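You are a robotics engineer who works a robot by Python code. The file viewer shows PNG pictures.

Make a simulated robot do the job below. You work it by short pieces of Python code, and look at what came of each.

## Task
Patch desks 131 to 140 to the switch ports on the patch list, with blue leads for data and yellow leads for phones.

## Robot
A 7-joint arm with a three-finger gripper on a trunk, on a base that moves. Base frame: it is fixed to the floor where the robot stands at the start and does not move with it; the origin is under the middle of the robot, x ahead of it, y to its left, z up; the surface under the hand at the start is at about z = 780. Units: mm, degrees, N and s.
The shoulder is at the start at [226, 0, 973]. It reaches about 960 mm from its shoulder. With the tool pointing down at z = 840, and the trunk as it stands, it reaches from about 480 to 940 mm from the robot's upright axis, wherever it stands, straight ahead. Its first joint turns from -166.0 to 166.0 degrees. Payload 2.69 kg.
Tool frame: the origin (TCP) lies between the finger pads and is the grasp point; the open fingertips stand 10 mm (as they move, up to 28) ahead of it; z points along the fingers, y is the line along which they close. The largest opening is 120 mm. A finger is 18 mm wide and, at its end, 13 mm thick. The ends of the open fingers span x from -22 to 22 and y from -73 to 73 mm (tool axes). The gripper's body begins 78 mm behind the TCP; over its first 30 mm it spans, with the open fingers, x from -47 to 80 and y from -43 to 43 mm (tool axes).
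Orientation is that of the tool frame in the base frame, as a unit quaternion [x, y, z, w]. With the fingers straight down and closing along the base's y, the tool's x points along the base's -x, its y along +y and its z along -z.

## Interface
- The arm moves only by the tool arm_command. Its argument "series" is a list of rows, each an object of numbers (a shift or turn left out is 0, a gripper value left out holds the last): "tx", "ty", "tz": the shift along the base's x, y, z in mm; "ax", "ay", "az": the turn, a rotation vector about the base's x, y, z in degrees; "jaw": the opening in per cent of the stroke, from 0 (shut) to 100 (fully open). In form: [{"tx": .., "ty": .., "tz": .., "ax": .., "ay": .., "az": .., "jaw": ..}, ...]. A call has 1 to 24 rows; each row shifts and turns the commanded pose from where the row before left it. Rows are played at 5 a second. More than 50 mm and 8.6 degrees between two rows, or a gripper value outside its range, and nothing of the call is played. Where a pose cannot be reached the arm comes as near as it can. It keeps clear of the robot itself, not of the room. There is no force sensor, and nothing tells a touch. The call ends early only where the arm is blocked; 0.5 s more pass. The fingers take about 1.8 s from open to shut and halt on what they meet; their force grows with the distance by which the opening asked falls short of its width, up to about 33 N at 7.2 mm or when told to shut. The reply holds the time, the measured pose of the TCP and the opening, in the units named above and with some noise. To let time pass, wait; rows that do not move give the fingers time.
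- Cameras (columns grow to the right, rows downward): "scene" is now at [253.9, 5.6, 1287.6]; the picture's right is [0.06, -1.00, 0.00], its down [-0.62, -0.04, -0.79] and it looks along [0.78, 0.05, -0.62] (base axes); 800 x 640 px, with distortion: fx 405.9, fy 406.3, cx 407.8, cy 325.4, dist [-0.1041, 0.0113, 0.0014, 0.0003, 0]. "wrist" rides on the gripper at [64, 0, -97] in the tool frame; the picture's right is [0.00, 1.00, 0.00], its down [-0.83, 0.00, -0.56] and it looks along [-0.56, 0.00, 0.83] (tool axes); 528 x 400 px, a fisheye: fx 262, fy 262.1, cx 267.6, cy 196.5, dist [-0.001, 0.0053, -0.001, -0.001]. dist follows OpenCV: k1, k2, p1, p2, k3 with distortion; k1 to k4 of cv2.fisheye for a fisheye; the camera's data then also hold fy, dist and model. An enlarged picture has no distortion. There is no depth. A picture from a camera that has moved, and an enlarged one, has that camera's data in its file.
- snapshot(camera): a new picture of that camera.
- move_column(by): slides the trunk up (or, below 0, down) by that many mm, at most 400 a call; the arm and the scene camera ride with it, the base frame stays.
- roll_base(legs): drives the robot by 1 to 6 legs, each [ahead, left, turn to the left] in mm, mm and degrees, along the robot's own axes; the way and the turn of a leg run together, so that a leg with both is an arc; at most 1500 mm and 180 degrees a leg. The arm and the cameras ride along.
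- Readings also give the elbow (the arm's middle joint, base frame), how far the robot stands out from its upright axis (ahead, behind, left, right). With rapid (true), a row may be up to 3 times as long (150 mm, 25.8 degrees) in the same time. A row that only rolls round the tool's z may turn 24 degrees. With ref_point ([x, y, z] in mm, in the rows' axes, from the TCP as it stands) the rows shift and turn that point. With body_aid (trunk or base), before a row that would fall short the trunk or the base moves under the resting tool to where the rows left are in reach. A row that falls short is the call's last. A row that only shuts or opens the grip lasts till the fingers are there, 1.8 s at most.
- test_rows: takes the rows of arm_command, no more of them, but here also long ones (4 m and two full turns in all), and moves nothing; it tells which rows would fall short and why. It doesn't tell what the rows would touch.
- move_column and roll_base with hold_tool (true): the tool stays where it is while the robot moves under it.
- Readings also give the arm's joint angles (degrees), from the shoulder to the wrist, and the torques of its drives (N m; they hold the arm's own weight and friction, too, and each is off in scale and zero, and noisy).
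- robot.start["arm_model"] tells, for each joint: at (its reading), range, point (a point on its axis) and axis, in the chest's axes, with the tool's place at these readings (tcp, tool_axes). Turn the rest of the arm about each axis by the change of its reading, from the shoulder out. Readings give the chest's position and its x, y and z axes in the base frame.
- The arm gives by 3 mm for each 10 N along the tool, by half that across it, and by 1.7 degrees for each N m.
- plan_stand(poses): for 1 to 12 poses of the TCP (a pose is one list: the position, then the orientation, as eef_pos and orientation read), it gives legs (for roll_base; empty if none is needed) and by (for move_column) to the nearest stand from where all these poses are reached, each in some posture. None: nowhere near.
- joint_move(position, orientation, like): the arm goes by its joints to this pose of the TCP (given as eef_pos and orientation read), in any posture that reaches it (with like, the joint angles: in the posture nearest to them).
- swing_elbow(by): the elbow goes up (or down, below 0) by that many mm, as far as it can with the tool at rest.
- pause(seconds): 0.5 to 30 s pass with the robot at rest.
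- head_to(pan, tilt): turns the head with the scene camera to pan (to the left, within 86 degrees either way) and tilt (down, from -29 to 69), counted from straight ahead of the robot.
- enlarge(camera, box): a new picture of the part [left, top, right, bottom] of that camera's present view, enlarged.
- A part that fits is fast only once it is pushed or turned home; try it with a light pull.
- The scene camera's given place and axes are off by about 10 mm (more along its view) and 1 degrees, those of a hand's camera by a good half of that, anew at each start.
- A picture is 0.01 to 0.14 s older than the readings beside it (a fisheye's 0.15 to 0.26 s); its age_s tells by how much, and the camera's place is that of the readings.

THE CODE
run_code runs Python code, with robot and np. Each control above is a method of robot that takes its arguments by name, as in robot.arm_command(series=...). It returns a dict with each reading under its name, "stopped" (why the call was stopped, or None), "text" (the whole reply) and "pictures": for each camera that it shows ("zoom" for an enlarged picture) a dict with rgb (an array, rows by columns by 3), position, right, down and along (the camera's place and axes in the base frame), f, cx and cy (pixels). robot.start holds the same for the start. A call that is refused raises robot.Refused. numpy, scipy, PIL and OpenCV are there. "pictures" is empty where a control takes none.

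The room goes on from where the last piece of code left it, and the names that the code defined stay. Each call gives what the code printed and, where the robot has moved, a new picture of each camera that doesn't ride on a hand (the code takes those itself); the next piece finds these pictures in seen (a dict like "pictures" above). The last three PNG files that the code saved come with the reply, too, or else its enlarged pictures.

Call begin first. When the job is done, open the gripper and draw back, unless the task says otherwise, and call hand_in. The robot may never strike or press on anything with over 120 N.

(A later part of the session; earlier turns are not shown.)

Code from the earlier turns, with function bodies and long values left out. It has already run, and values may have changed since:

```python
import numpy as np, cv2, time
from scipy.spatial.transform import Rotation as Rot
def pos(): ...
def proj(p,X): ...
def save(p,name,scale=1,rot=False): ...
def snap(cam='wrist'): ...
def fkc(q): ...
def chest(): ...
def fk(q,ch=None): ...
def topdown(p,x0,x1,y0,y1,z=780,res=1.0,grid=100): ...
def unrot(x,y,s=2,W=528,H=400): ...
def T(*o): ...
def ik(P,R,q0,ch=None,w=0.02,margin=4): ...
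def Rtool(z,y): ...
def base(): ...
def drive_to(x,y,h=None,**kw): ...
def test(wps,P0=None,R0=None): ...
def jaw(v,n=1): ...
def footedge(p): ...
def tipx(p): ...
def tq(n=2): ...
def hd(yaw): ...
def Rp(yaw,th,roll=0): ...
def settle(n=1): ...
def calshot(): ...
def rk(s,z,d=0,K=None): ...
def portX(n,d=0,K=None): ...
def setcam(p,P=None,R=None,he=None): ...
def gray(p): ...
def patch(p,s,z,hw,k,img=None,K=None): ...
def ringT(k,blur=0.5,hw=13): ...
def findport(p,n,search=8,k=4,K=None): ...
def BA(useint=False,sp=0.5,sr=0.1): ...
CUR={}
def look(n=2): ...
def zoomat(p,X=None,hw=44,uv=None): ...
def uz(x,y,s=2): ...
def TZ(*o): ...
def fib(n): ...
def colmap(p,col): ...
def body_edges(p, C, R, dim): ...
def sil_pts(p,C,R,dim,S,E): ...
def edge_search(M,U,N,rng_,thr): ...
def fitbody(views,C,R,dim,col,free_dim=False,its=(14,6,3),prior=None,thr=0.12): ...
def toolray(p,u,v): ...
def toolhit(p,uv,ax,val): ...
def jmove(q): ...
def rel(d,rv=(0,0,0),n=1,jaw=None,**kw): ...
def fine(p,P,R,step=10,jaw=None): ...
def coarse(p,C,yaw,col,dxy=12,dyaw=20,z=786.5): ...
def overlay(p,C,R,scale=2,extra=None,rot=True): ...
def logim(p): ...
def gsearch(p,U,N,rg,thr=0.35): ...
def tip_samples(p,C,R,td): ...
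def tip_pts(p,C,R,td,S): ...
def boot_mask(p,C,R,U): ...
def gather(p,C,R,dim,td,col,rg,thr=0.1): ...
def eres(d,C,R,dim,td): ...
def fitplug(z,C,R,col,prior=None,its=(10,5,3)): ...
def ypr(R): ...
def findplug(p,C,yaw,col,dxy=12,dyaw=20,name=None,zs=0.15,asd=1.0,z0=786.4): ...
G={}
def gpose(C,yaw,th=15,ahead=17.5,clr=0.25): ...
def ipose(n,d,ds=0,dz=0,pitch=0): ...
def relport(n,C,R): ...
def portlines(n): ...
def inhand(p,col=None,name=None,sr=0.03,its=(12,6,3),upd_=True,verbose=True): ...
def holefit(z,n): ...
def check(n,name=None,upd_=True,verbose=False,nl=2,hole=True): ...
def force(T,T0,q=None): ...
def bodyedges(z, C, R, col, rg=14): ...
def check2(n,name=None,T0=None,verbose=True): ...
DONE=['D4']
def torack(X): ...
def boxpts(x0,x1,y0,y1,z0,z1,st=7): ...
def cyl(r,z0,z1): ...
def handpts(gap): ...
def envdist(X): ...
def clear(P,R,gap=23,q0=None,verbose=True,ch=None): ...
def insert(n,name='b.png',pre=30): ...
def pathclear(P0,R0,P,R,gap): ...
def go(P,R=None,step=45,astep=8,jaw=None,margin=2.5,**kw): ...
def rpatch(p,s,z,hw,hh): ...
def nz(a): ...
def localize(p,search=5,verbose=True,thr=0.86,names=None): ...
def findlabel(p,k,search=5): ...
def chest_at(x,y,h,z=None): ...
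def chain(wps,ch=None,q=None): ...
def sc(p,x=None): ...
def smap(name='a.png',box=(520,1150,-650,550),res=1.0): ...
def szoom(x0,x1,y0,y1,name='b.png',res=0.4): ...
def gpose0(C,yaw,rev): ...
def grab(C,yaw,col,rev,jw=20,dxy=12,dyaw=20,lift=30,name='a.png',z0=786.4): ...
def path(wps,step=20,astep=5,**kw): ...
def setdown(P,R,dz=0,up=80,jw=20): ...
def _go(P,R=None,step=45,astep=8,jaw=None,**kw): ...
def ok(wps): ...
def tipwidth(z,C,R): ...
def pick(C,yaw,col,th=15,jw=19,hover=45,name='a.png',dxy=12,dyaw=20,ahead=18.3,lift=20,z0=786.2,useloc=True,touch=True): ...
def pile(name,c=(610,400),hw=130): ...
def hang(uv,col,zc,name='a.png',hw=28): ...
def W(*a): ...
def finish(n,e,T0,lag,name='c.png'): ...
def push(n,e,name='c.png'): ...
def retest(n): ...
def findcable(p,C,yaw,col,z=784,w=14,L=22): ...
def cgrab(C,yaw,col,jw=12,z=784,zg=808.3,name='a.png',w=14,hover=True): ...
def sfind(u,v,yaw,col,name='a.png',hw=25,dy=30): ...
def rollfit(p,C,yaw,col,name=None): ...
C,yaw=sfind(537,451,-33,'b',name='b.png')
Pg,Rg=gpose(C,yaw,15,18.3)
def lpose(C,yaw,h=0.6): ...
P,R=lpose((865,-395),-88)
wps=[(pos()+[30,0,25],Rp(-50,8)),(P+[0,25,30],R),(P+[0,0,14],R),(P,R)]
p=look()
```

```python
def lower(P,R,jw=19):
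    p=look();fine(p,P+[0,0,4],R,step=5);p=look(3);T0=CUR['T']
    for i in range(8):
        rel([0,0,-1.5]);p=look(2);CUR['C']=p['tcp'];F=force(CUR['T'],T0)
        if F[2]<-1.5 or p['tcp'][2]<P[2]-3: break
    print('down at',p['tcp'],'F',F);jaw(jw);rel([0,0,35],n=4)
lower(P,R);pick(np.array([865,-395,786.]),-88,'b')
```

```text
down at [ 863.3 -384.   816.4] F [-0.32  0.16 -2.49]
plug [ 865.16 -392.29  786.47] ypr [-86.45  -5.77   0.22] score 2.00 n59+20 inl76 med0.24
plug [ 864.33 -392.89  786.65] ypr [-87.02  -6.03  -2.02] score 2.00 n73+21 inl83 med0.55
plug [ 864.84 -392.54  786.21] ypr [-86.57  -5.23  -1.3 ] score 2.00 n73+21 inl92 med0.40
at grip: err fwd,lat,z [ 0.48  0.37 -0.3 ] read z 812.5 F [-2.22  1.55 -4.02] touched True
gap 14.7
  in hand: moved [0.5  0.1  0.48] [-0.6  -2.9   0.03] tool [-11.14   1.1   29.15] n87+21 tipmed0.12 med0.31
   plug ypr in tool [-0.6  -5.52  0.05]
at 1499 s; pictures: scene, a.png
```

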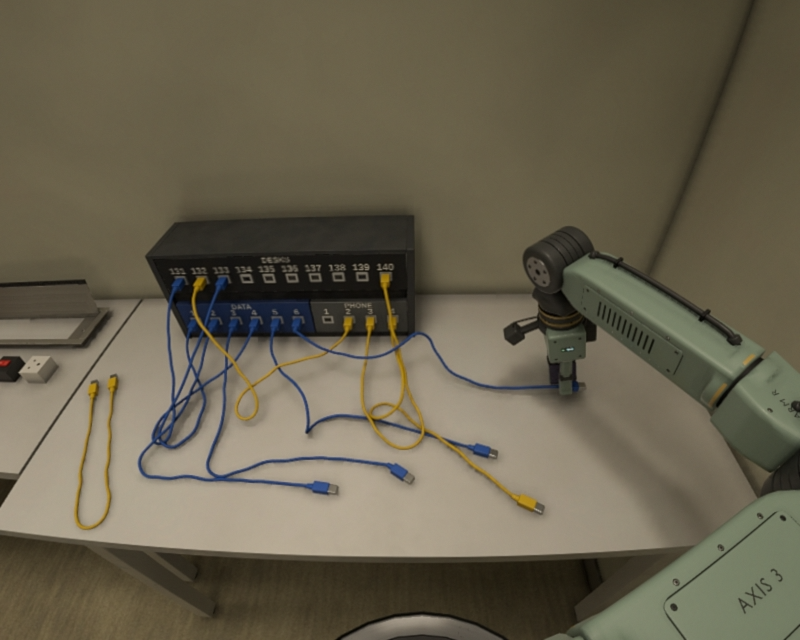

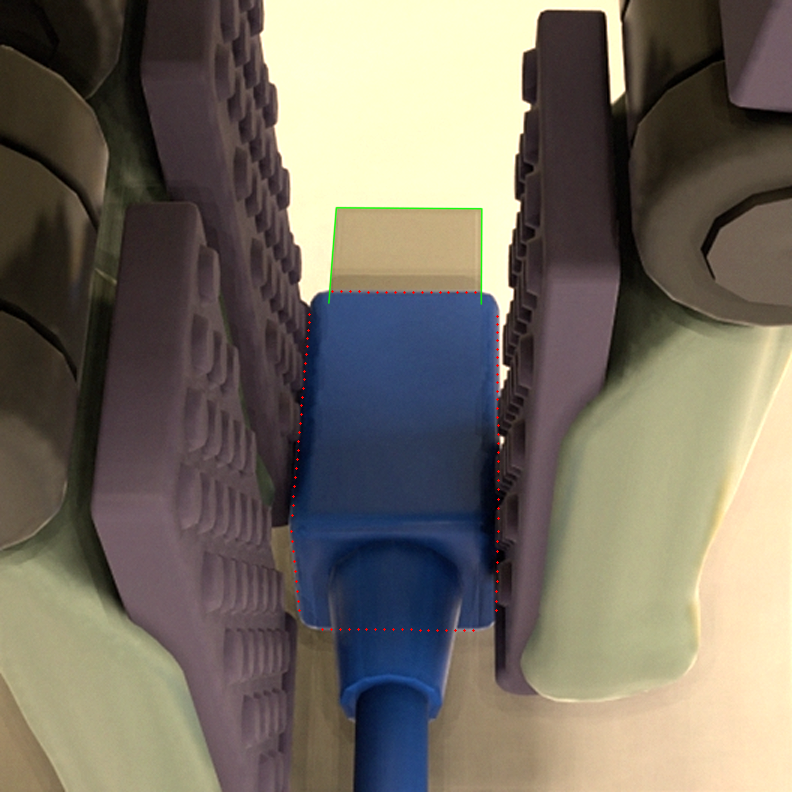

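```python
p=look();inhand(p);print(ypr(Rp(0,15)*G['r']));chain([ipose('134',-13.5)])
wps=W((840,-330,930,-70,15),(780,-200,1060,-45,18),(730,-50,1100,-15,20),(720,100,1080,0,18));chain(wps);assert ok(wps);path(wps,step=15,astep=5)
p=look();save(p,'b.png',2,rot=True)
```

```text
in hand: moved [ 0.    0.01 -0.  ] [-0.05  0.    0.  ] tool [-11.14   1.11  29.15] n87+21 tipmed0.11 med0.33
[-0.65 -5.51  0.06]
clear hand(rack,back,right) [  1. 134. 760.] arm [163. 150. 434.] ik err 0.0 [  4. 102. -82.  66.  89. -97.  61.]
clear hand(rack,back,right) [198. 261. 276.] arm [234. 263.  97.] ik err 0.0 [  74.  101.  -78.  110.   90. -103.  112.]
clear hand(rack,back,right) [195. 310. 411.] arm [340. 337. 138.] ik err 0.0 [  66.  111.  -61.  117.  105. -110.  107.]
clear hand(rack,back,right) [226. 341. 555.] arm [408. 398. 212.] ik err 0.0 [  48.  117.  -55.  118.  111. -108.   99.]
clear hand(rack,back,right) [214. 338. 702.] arm [334. 381. 328.] ik err 0.0 [  24.  119.  -67.  108.  107. -103.   96.]
every row is in reach
at 1512 s; pictures: scene, b.png
```

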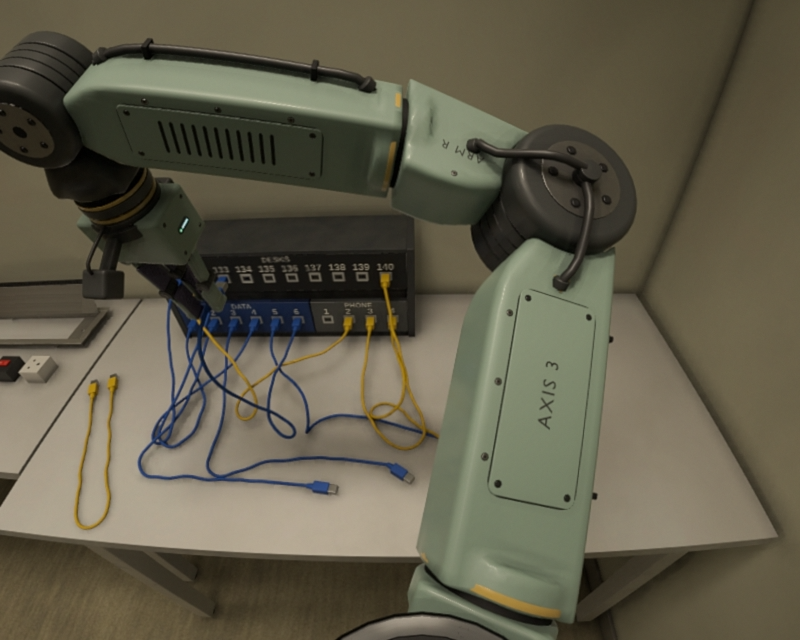

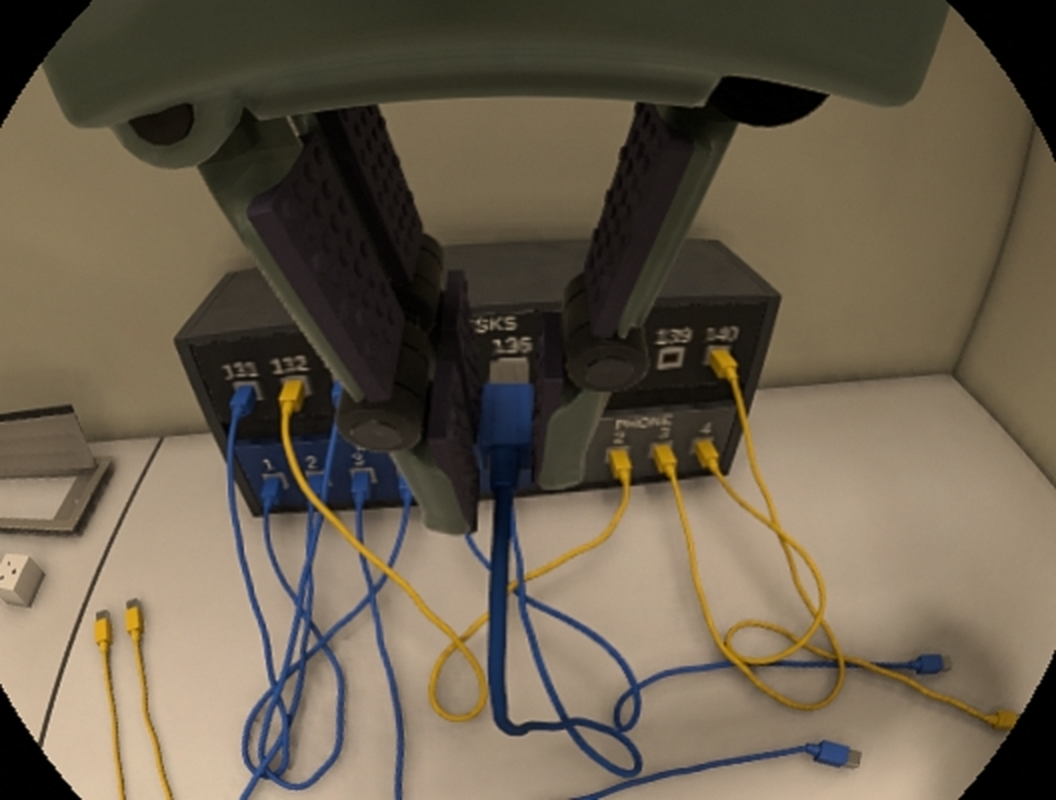

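```python
go(np.array([720,20,1080.]),step=20);drive_to(150,-90)
wps=W((790,165,1010,6,12))+[ipose('134',60),ipose('134',45)];chain(wps+[ipose('134',-13.3)]);assert ok(wps);path(wps,step=15,astep=4)
print(insert('134'));print(DONE)
```

```text
base [155.1 -89.7   7. ] []
clear hand(rack,back,right) [126. 264. 756.] arm [255. 286. 391.] ik err 0.0 [  33.  105.  -69.  109.  100. -102.   80.]
clear hand(rack,back,right) [ 75. 207. 760.] arm [195. 223. 404.] ik err 0.0 [ 30. 101. -75. 101.  95. -99.  71.]
clear hand(rack,back,right) [ 60. 192. 760.] arm [187. 208. 409.] ik err 0.0 [ 29. 101. -76.  98.  94. -99.  69.]
clear hand(rack,back,right) [  1. 134. 760.] arm [163. 150. 435.] ik err 0.0 [ 25. 101. -78.  85.  92. -98.  60.]
every row is in reach
  in hand: moved [ 0.06 -0.13  0.05] [-0.44  0.07  0.01] tool [-11.21   0.97  29.11] n81+21 tipmed0.24 med0.56
134 d,s,z [29.54  0.35 -1.06] ypr [-0.11 -0.32 -0.03] tool [-11.21   0.97  29.11] np 18 hole [nan nan nan] T [ 1.43 28.3   8.07 -1.04 -0.38  0.11]
134 d,s,z [ 5.09 -0.15  0.37] ypr [ 0.09 -0.33  0.45] tool [-11.12   0.98  29.17] np 16 hole [ 0.34 -0.47 -0.01] T [ 1.52 29.32  7.83 -1.04 -0.39  0.16]
134 d,s,z [ 2.54 -0.44  0.04] ypr [-0.07  0.02 -0.05] tool [-11.09   1.01  29.18] np 15 hole [ 0.37 -0.5   0.03] T [ 1.37 29.73  8.11 -0.93 -0.39  0.14]
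134 d,s,z [1.57 0.52 0.  ] ypr [-0.26  0.   -0.05] tool [-11.08   1.03  29.19] np 14 hole [ 0.37 -0.46  0.02] T [ 1.65 29.59  8.   -0.84 -0.34  0.15]
134 d,s,z [1.05 0.03 0.06] ypr [-0.19 -0.05 -0.03] tool [-11.08   0.99  29.19] np 17 hole [ 0.35 -0.46  0.06] T [ 1.57 29.86  7.81 -0.9  -0.35  0.12]
134 d,s,z [-0.61  0.31  0.02] ypr [-0.21 -0.03 -0.06] slip [-0.04  0.41] np 17 F [0.01 0.08 0.62]
134 d,s,z [-2.91  0.2   0.28] ypr [-0.18  0.04 -0.05] slip [-0.03  0.41] np 17 F [1.61 0.09 0.28]
134 d,s,z [-3.74  0.2   0.25] ypr [-0.22  0.09 -0.08] slip [-0.01  0.42] np 19 F [2.78 0.54 0.09]
134 d,s,z [-6.55  0.44  0.28] ypr [-0.18  0.09 -0.1 ] slip [-0.05  0.41] np 18 F [3.24 0.58 0.83]
134 d,s,z [-8.18  0.6   0.28] ypr [-0.18  0.28 -0.23] slip [-0.07  0.42] np 17 F [8.54 1.84 0.62]
134 d,s,z [-10.84   0.52   0.18] ypr [-0.04  0.32 -0.14] slip [-0.05  0.33] np 18 F [9.02 0.26 1.08]
134 d,s,z [-11.79   0.58   0.18] ypr [-0.16  0.26 -0.24] slip [-0.06  0.33] np 16 F [9.1  1.56 1.44]
134 d,s,z [-13.15   0.48   0.18] ypr [-0.01  0.28 -0.14] slip [-0.02  0.33] np 17 F [9.04 0.17 0.9 ]
134 d,s,z [-13.36   0.49   0.16] ypr [-0.1   0.47 -0.26] slip [-0.    0.32] np 16 F [12.74  2.    1.1 ]
134 d,s,z [-13.41   0.52   0.08] ypr [-0.07  0.86 -0.34] slip [-0.04  0.31] np 16 F [19.69  3.79  1.31]
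134 d,s,z [-13.37   0.48   0.23] ypr [-0.23 -0.68 -0.06] slip [-0.03  0.31] np 17 F [-6.38 -0.84  0.56]
SEATED 134 depth 13.41 pull 6.4 N
True
['D4', 'D1', 'D2', '131', 'D3', '133', 'D5', 'P4', 'P3', '140', 'P2', '132', 'D6', '134']
at 1549 s; pictures: scene, b.png, c.png
```

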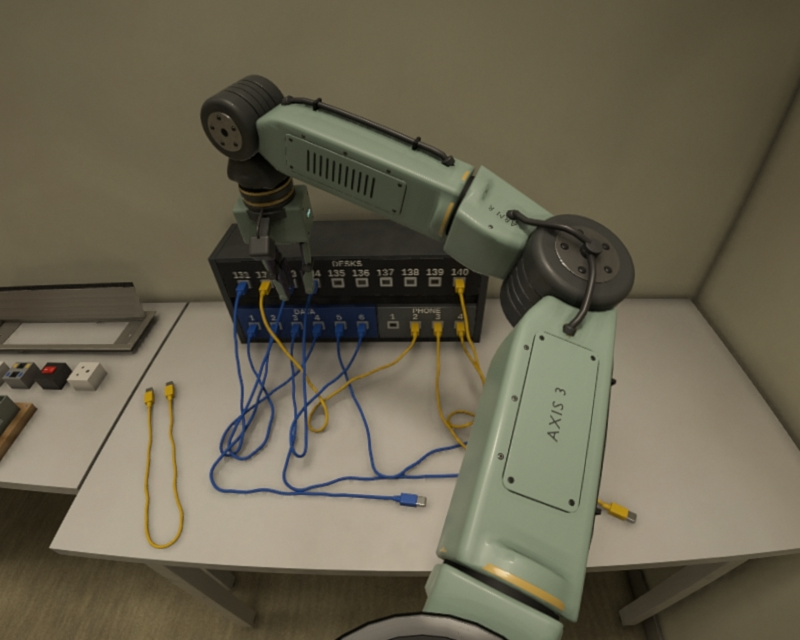

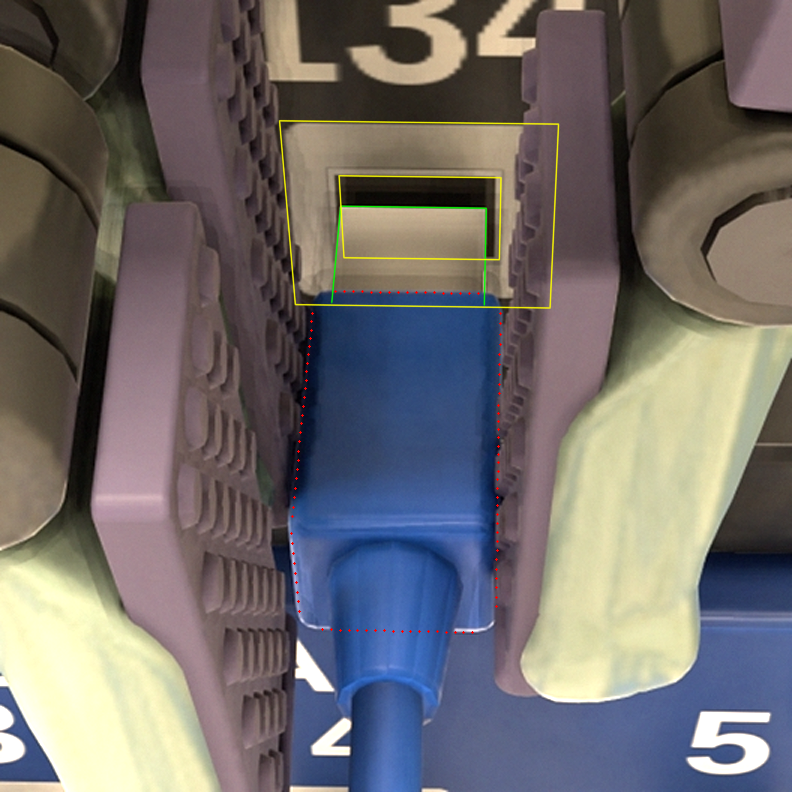

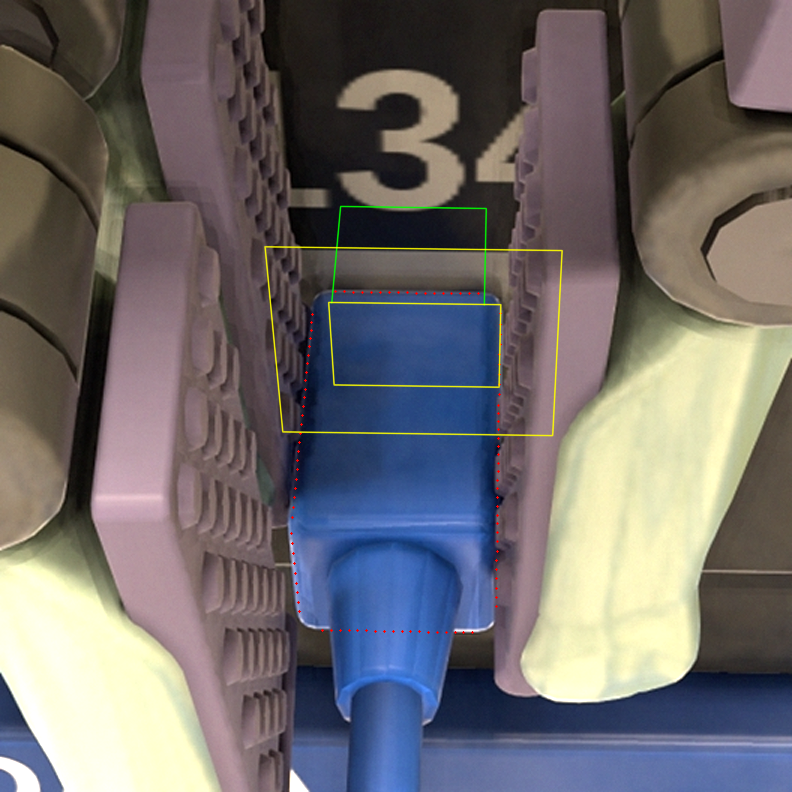

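```python
go(np.array([780,150,1060.]),Rp(10,15),step=30);drive_to(130,70)
S=sc(snap('scene'));uv=proj(S,[[786,444.5,786]])[0];print(uv)
C,yaw=sfind(uv[0],uv[1],33,'y',name='b.png');Pg,Rg=gpose(C,yaw,15,18.3);wps=[(Pg+[0,0,170],Rg),(Pg+[0,0,45],Rg),(Pg,Rg)];chain(wps);print(ok(wps))
```

```text
base [127.1  71.7   7.1] []
[255.48 388.56]
[780.61 440.87 787.15] [31.58  0.86 -0.82] n60+21 inl73 med0.22 score 2.0
clear hand(rack,back,right) [ 138.  253. 1001.] arm [217. 284. 622.] ik err 0.0 [ 21. 102. -73. 103.  93. -96.  59.]
clear hand(rack,back,right) [ 130.  253. 1001.] arm [178. 284. 610.] ik err 0.0 [ 22.  93. -84. 110.  82. -87.  63.]
clear hand(rack,back,right) [ 130.  253. 1001.] arm [162. 284. 609.] ik err 0.0 [ 23.  90. -89. 110.  77. -84.  64.]
every row is in reach
True
at 1552 s; pictures: scene, b.png
```

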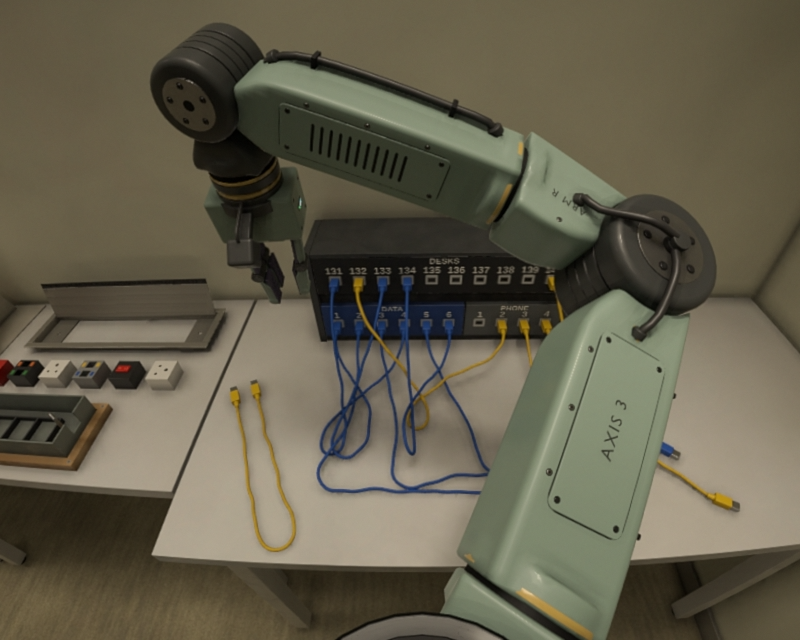

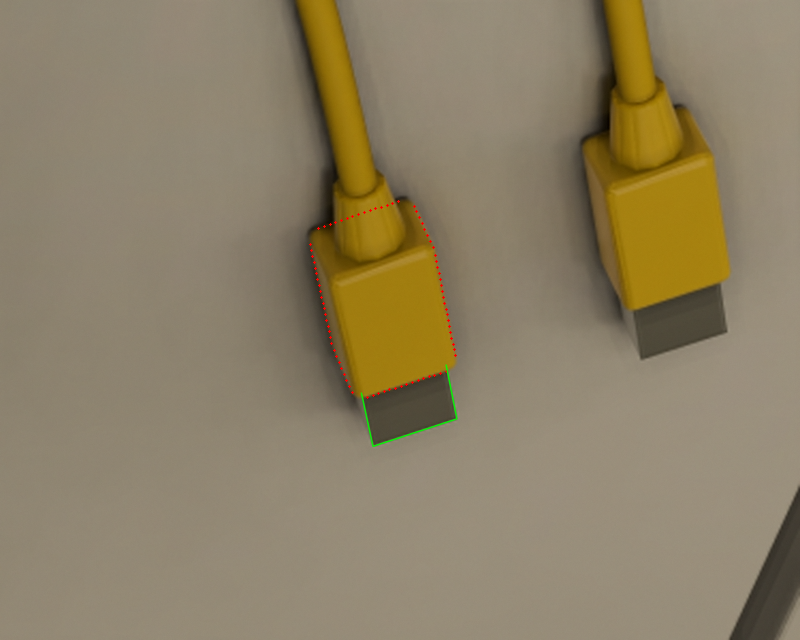

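```python
path(wps[:1],step=35,astep=8,jaw=19);pick(C,yaw,'y',dxy=10)
```

```text
plug [780.83 443.82 786.  ] ypr [31.87 -0.56 -0.59] score 2.00 n61+20 inl81 med0.24
plug [780.6  443.79 786.09] ypr [32.06 -0.51 -0.06] score 2.00 n73+21 inl93 med0.19
plug [780.08 443.18 786.13] ypr [31.91 -0.23 -1.22] score 1.99 n67+21 inl81 med0.48
at grip: err fwd,lat,z [ 0.74 -0.98  0.23] read z 812.5 F [-0.41 -0.33 -2.85] touched True
gap 15.0
  in hand: moved [0.43 0.04 0.44] [-0.8  -0.05 -0.01] tool [-10.54   1.04  29.78] n86+21 tipmed0.06 med0.45
   plug ypr in tool [-0.8  -0.16 -0.01]
at 1566 s; pictures: scene, a.png
```

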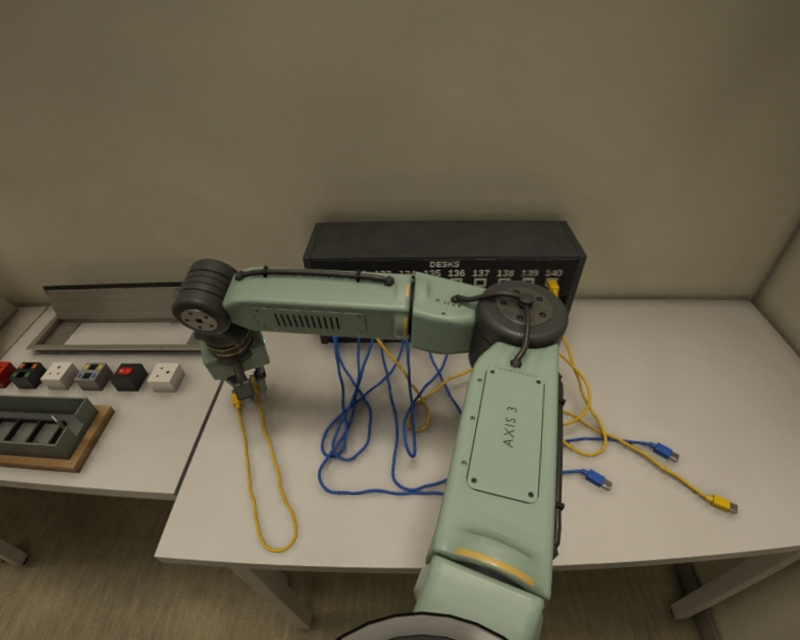

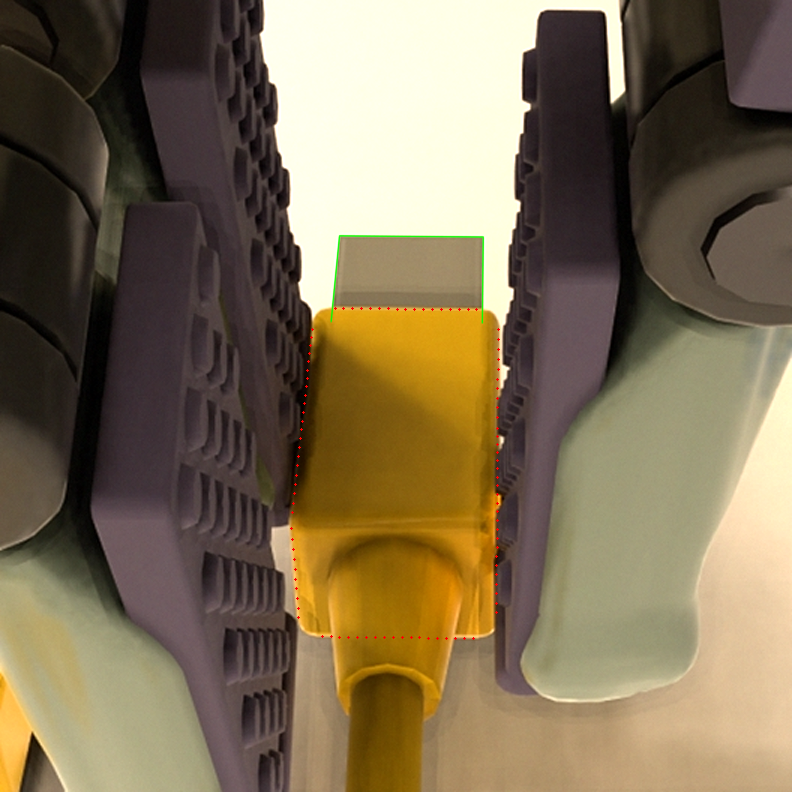

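```python
wps=W((750,410,930,28,15),(720,300,1000,20,15),(730,150,1000,12,15),(790,60,960,7,15))+[ipose('P1',50,dz=25),ipose('P1',40,dz=3)];chain(wps+[ipose('P1',-13.3)]);assert ok(wps);path(wps,step=14,astep=4)
p=look();save(p,'a.png',2,rot=True)
```

```text
clear hand(rack,back,right) [147. 272. 985.] arm [208. 304. 599.] ik err 0.0 [ 24.  98. -77. 112.  88. -93.  67.]
clear hand(rack,back,right) [181. 317. 886.] arm [262. 350. 513.] ik err 0.0 [  40.  100.  -64.  123.   99. -101.   72.]
clear hand(rack,back,right) [188. 327. 744.] arm [315. 360. 412.] ik err 0.0 [  62.   93.  -57.  129.  100. -106.   63.]
clear hand(rack,back,right) [138. 277. 651.] arm [252. 311. 384.] ik err 0.0 [  72.   88.  -64.  122.   90. -104.   49.]
clear hand(rack,back,right) [ 65. 204. 625.] arm [144. 237. 395.] ik err 0.0 [ 68.  83. -74. 111.  79. -96.  39.]
clear hand(rack,back,right) [ 55. 194. 625.] arm [123. 227. 398.] ik err 0.0 [ 68.  81. -76. 110.  77. -94.  38.]
clear hand(rack,back,right) [  1. 140. 625.] arm [ 81. 174. 419.] ik err 0.0 [ 61.  82. -77.  98.  76. -92.  34.]
every row is in reach
at 1580 s; pictures: scene, a.png
```

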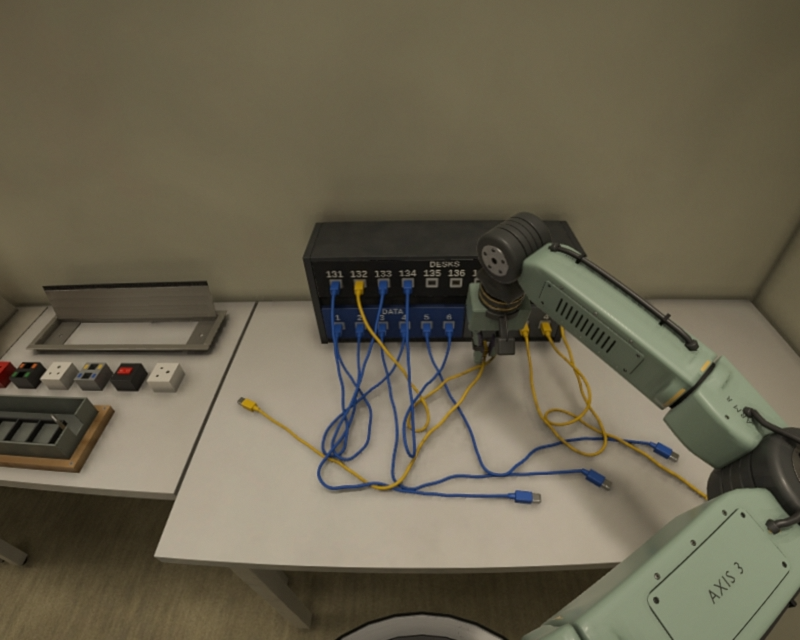

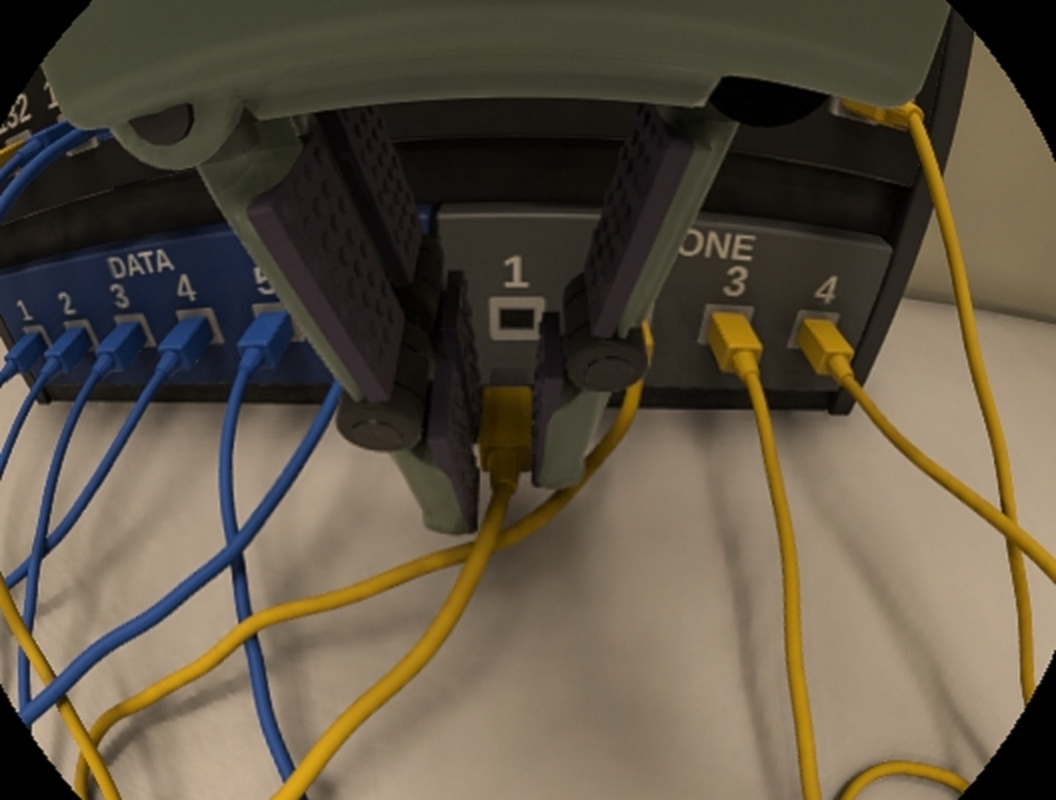

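```python
print(insert('P1'));print(DONE)
```

```text
in hand: moved [ 0.1  -0.03  0.1 ] [ 0.24  0.33 -0.  ] tool [-10.67   1.01  29.71] n86+13 tipmed0.38 med0.83
P1 d,s,z [29.54  0.31 -0.24] ypr [0.06 0.43 0.05] tool [-10.67   1.01  29.71] np 7 hole [nan nan nan] T [ 1.42 26.29  8.19  0.22 -0.51  0.44]
P1 d,s,z [ 4.45 -1.01  1.04] ypr [-0.04 -0.64 -0.22] tool [-10.58   1.    29.77] np 7 hole [ 0.29 -0.45  0.17] T [ 1.41 27.79  8.45  0.23 -0.45  0.43]
P1 d,s,z [ 2.04  0.   -1.89] ypr [-0.14 -0.29 -0.21] tool [-10.54   0.97  29.8 ] np 6 hole [ 0.25 -0.39  0.17] T [ 1.53 27.9   8.43  0.47 -0.46  0.41]
P1 d,s,z [2.05 0.   0.09] ypr [-0.23 -0.21 -0.21] tool [-10.55   1.    29.79] np 6 hole [ 0.27 -0.41  0.2 ] T [ 1.6  27.4   8.54  0.41 -0.45  0.41]
P1 d,s,z [0.65 0.29 0.03] ypr [-0.22 -0.09 -0.2 ] slip [-0.06  0.36] np 6 F [ 0.19 -0.1   0.09]
P1 d,s,z [-0.98  0.21  0.03] ypr [-0.23 -0.45 -0.21] slip [-0.05  0.36] np 6 F [-0.03  0.06  0.09]
P1 d,s,z [-3.07  0.28  0.18] ypr [-0.21 -0.22 -0.2 ] slip [0.1  0.44] np 6 F [ 2.16 -0.07  0.02]
P1 d,s,z [-6.35  0.3   0.23] ypr [-0.23 -0.09 -0.23] slip [0.11 0.45] np 6 F [3.12 0.29 0.4 ]
P1 d,s,z [-8.22  0.19  0.18] ypr [-0.23  0.25 -0.2 ] slip [0.11 0.44] np 6 F [9.19 0.52 0.56]
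P1 d,s,z [-9.73  0.14  0.17] ypr [-0.22  0.31 -0.19] slip [0.07 0.45] np 6 F [11.75  0.88  0.23]
P1 d,s,z [-13.5    0.08   0.19] ypr [-0.21  0.01 -0.16] slip [0.46 0.43] np 6 F [ 9.12  0.24 -0.85]
P1 d,s,z [-13.2    0.13   0.06] ypr [-0.21  0.48 -0.18] slip [0.06 0.44] np 5 F [14.63  0.98 -1.43]
P1 d,s,z [-13.22   0.09   0.23] ypr [-0.17 -0.34 -0.15] slip [0.07 0.44] np 6 F [-3.6  -0.51  1.26]
SEATED P1 depth 13.20 pull 3.6 N
True
['D4', 'D1', 'D2', '131', 'D3', '133', 'D5', 'P4', 'P3', '140', 'P2', '132', 'D6', '134', 'P1']
at 1606 s; pictures: scene, b.png, c.png
```

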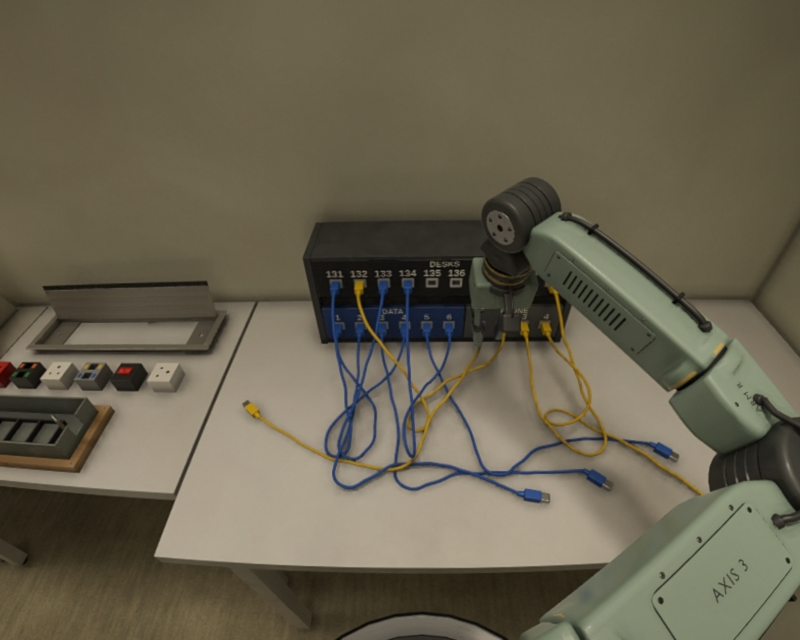

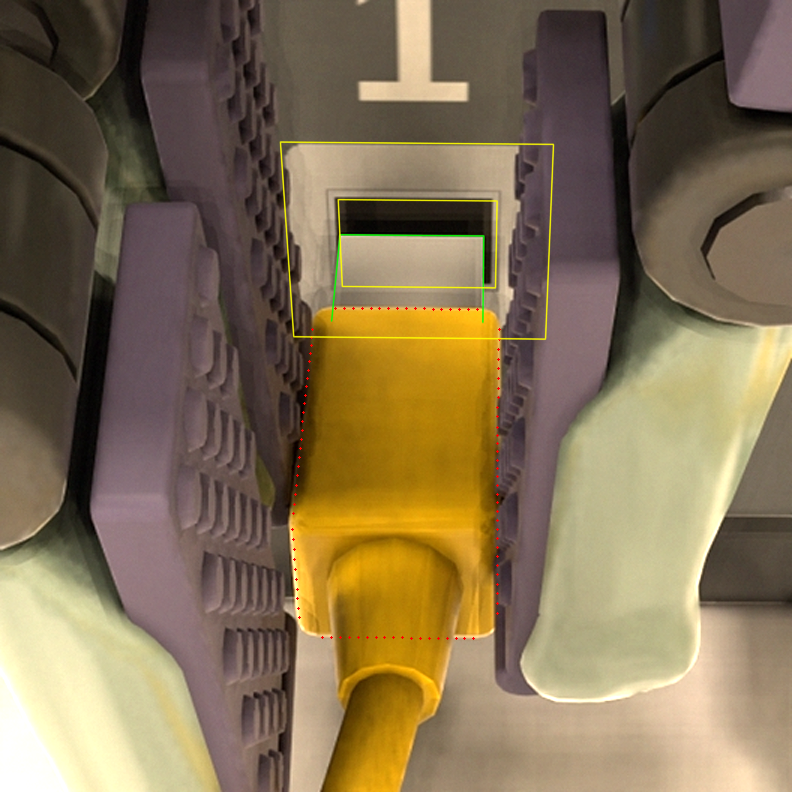

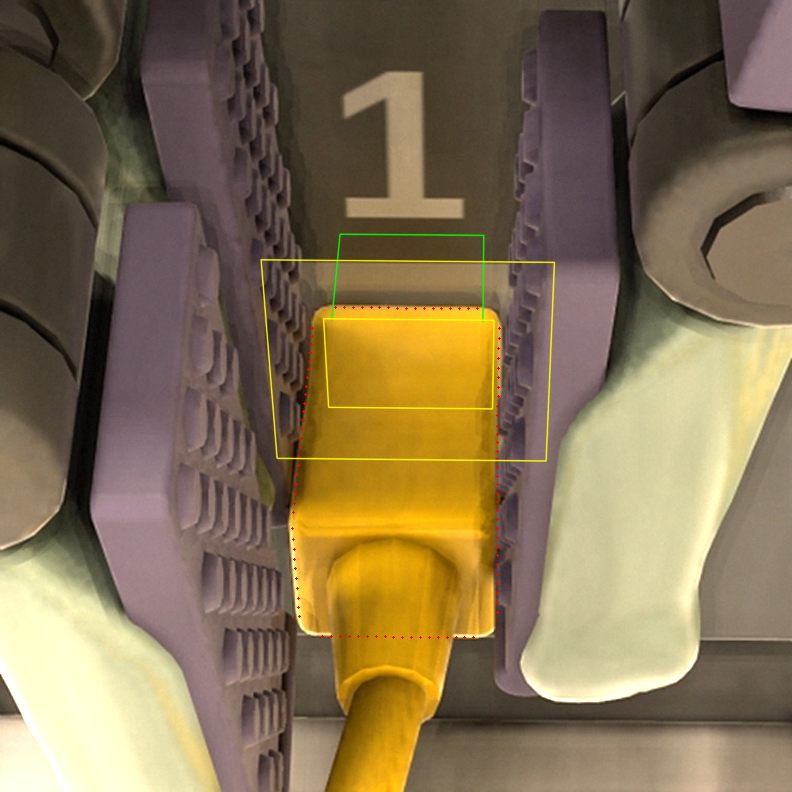

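```python
C,yaw=sfind(252,410,55,'y',name='b.png');Pg,Rg=gpose(C,yaw,15,18.3);wps=W((800,60,1020,10,15),(740,250,1020,30,15))+[(Pg+[0,0,170],Rg),(Pg+[0,0,45],Rg),(Pg,Rg)];chain(wps);assert ok(wps)
path(wps[:3],step=35,astep=8,jaw=19);pick(C,yaw,'y')
```

```text
[743.25 434.3  787.37] [55.55  1.11 -0.36] n75+20 inl88 med0.18 score 2.0
clear hand(rack,back,right) [130. 268. 647.] arm [289. 301. 390.] ik err 0.0 [  70.   96.  -60.  115.   98. -103.   44.]
clear hand(rack,back,right) [169. 301. 826.] arm [303. 333. 468.] ik err 0.0 [ 50. 101. -61. 121. 103. -99.  52.]
clear hand(rack,back,right) [161. 280. 966.] arm [221. 302. 595.] ik err 0.0 [ 25. 100. -71. 109.  97. -93.  38.]
clear hand(rack,back,right) [151. 280. 966.] arm [189. 302. 582.] ik err 0.0 [ 27.  91. -83. 116.  84. -84.  40.]
clear hand(rack,back,right) [151. 280. 966.] arm [173. 302. 581.] ik err 0.0 [ 27.  88. -88. 116.  79. -81.  41.]
every row is in reach
plug [741.66 435.48 786.23] ypr [56.05 -0.17 -0.69] score 2.00 n57+21 inl78 med0.16
plug [742.23 437.56 786.49] ypr [56.07 -0.87 -1.21] score 2.00 n71+21 inl85 med0.32
plug [743.37 436.28 786.14] ypr [56.22 -0.2   0.1 ] score 2.00 n70+21 inl84 med0.34
at grip: err fwd,lat,z [ 1.97 -0.67 -0.3 ] read z 812.7 F [-0.31  0.52 -2.73] touched True
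plug [741.18 436.04 786.16] ypr [56.39 -0.   -0.88] score 2.00 n71+21 inl83 med0.32
at grip: err fwd,lat,z [ 0.28  0.92 -0.3 ] read z 812.3 F [-0.99 -3.2  -4.06] touched True
gap 14.8
  in hand: moved [ 0.5  -0.01  0.51] [-0.88  0.08 -0.01] tool [-11.1    0.99  29.35] n85+21 tipmed0.10 med0.36
   plug ypr in tool [-0.88  0.08 -0.01]
at 1627 s; pictures: scene, b.png, a.png
```

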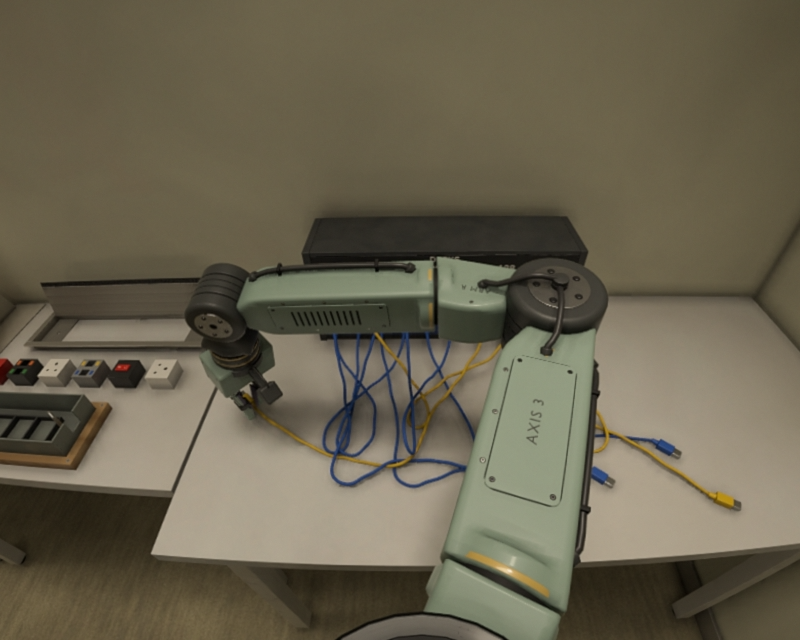

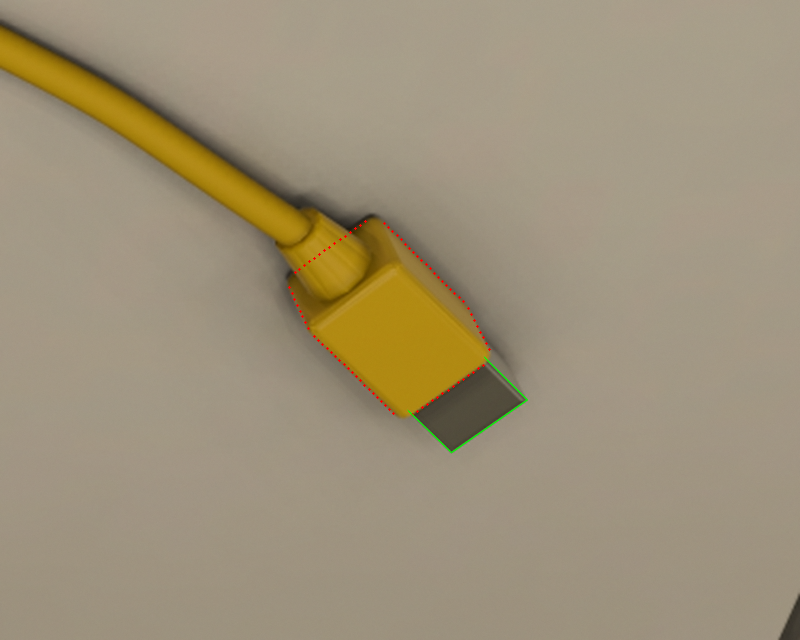

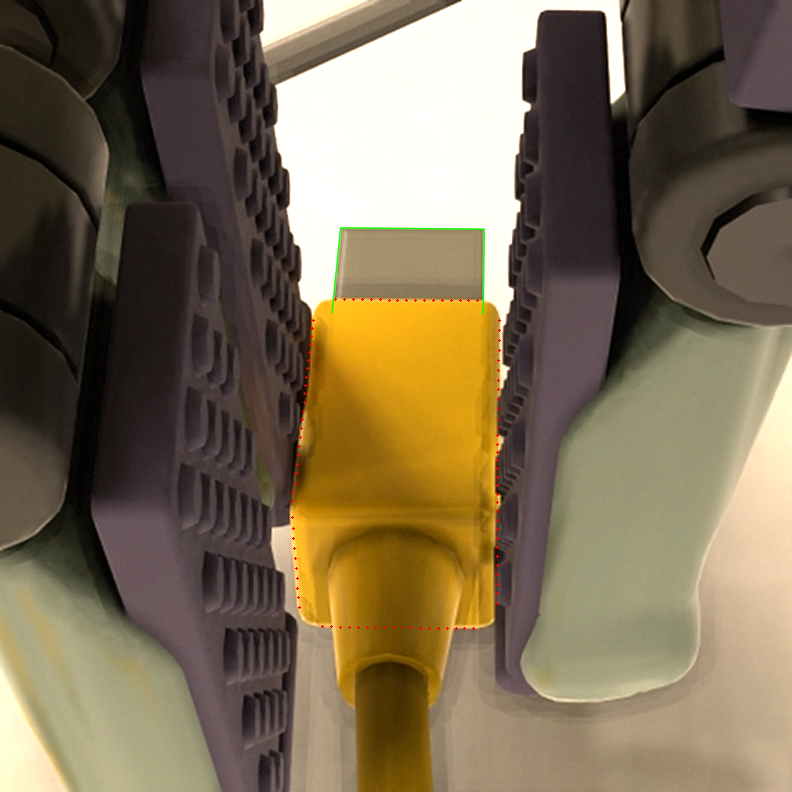

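```python
wps=W((700,370,900,45,15),(670,260,1000,30,15),(690,120,1070,15,18),(720,40,1070,7,18));chain(wps);assert ok(wps);path(wps,step=14,astep=4)
p=look();save(p,'a.png',2,rot=True);pile('b.png',c=(420,420),hw=130)
```

```text
clear hand(rack,back,right) [186. 323. 935.] arm [246. 349. 543.] ik err 0.0 [ 35. 103. -80. 125.  94. -82.  54.]
clear hand(rack,back,right) [236. 369. 845.] arm [330. 401. 462.] ik err 0.0 [ 53. 107. -60. 132. 109. -93.  62.]
clear hand(rack,back,right) [241. 370. 715.] arm [400. 414. 393.] ik err 0.0 [  72.  103.  -46.  128.  113. -104.   56.]
clear hand(rack,back,right) [221. 348. 640.] arm [386. 395. 373.] ik err 0.0 [  80.   99.  -48.  123.  108. -107.   50.]
every row is in reach
at 1638 s; pictures: scene, a.png, b.png
```

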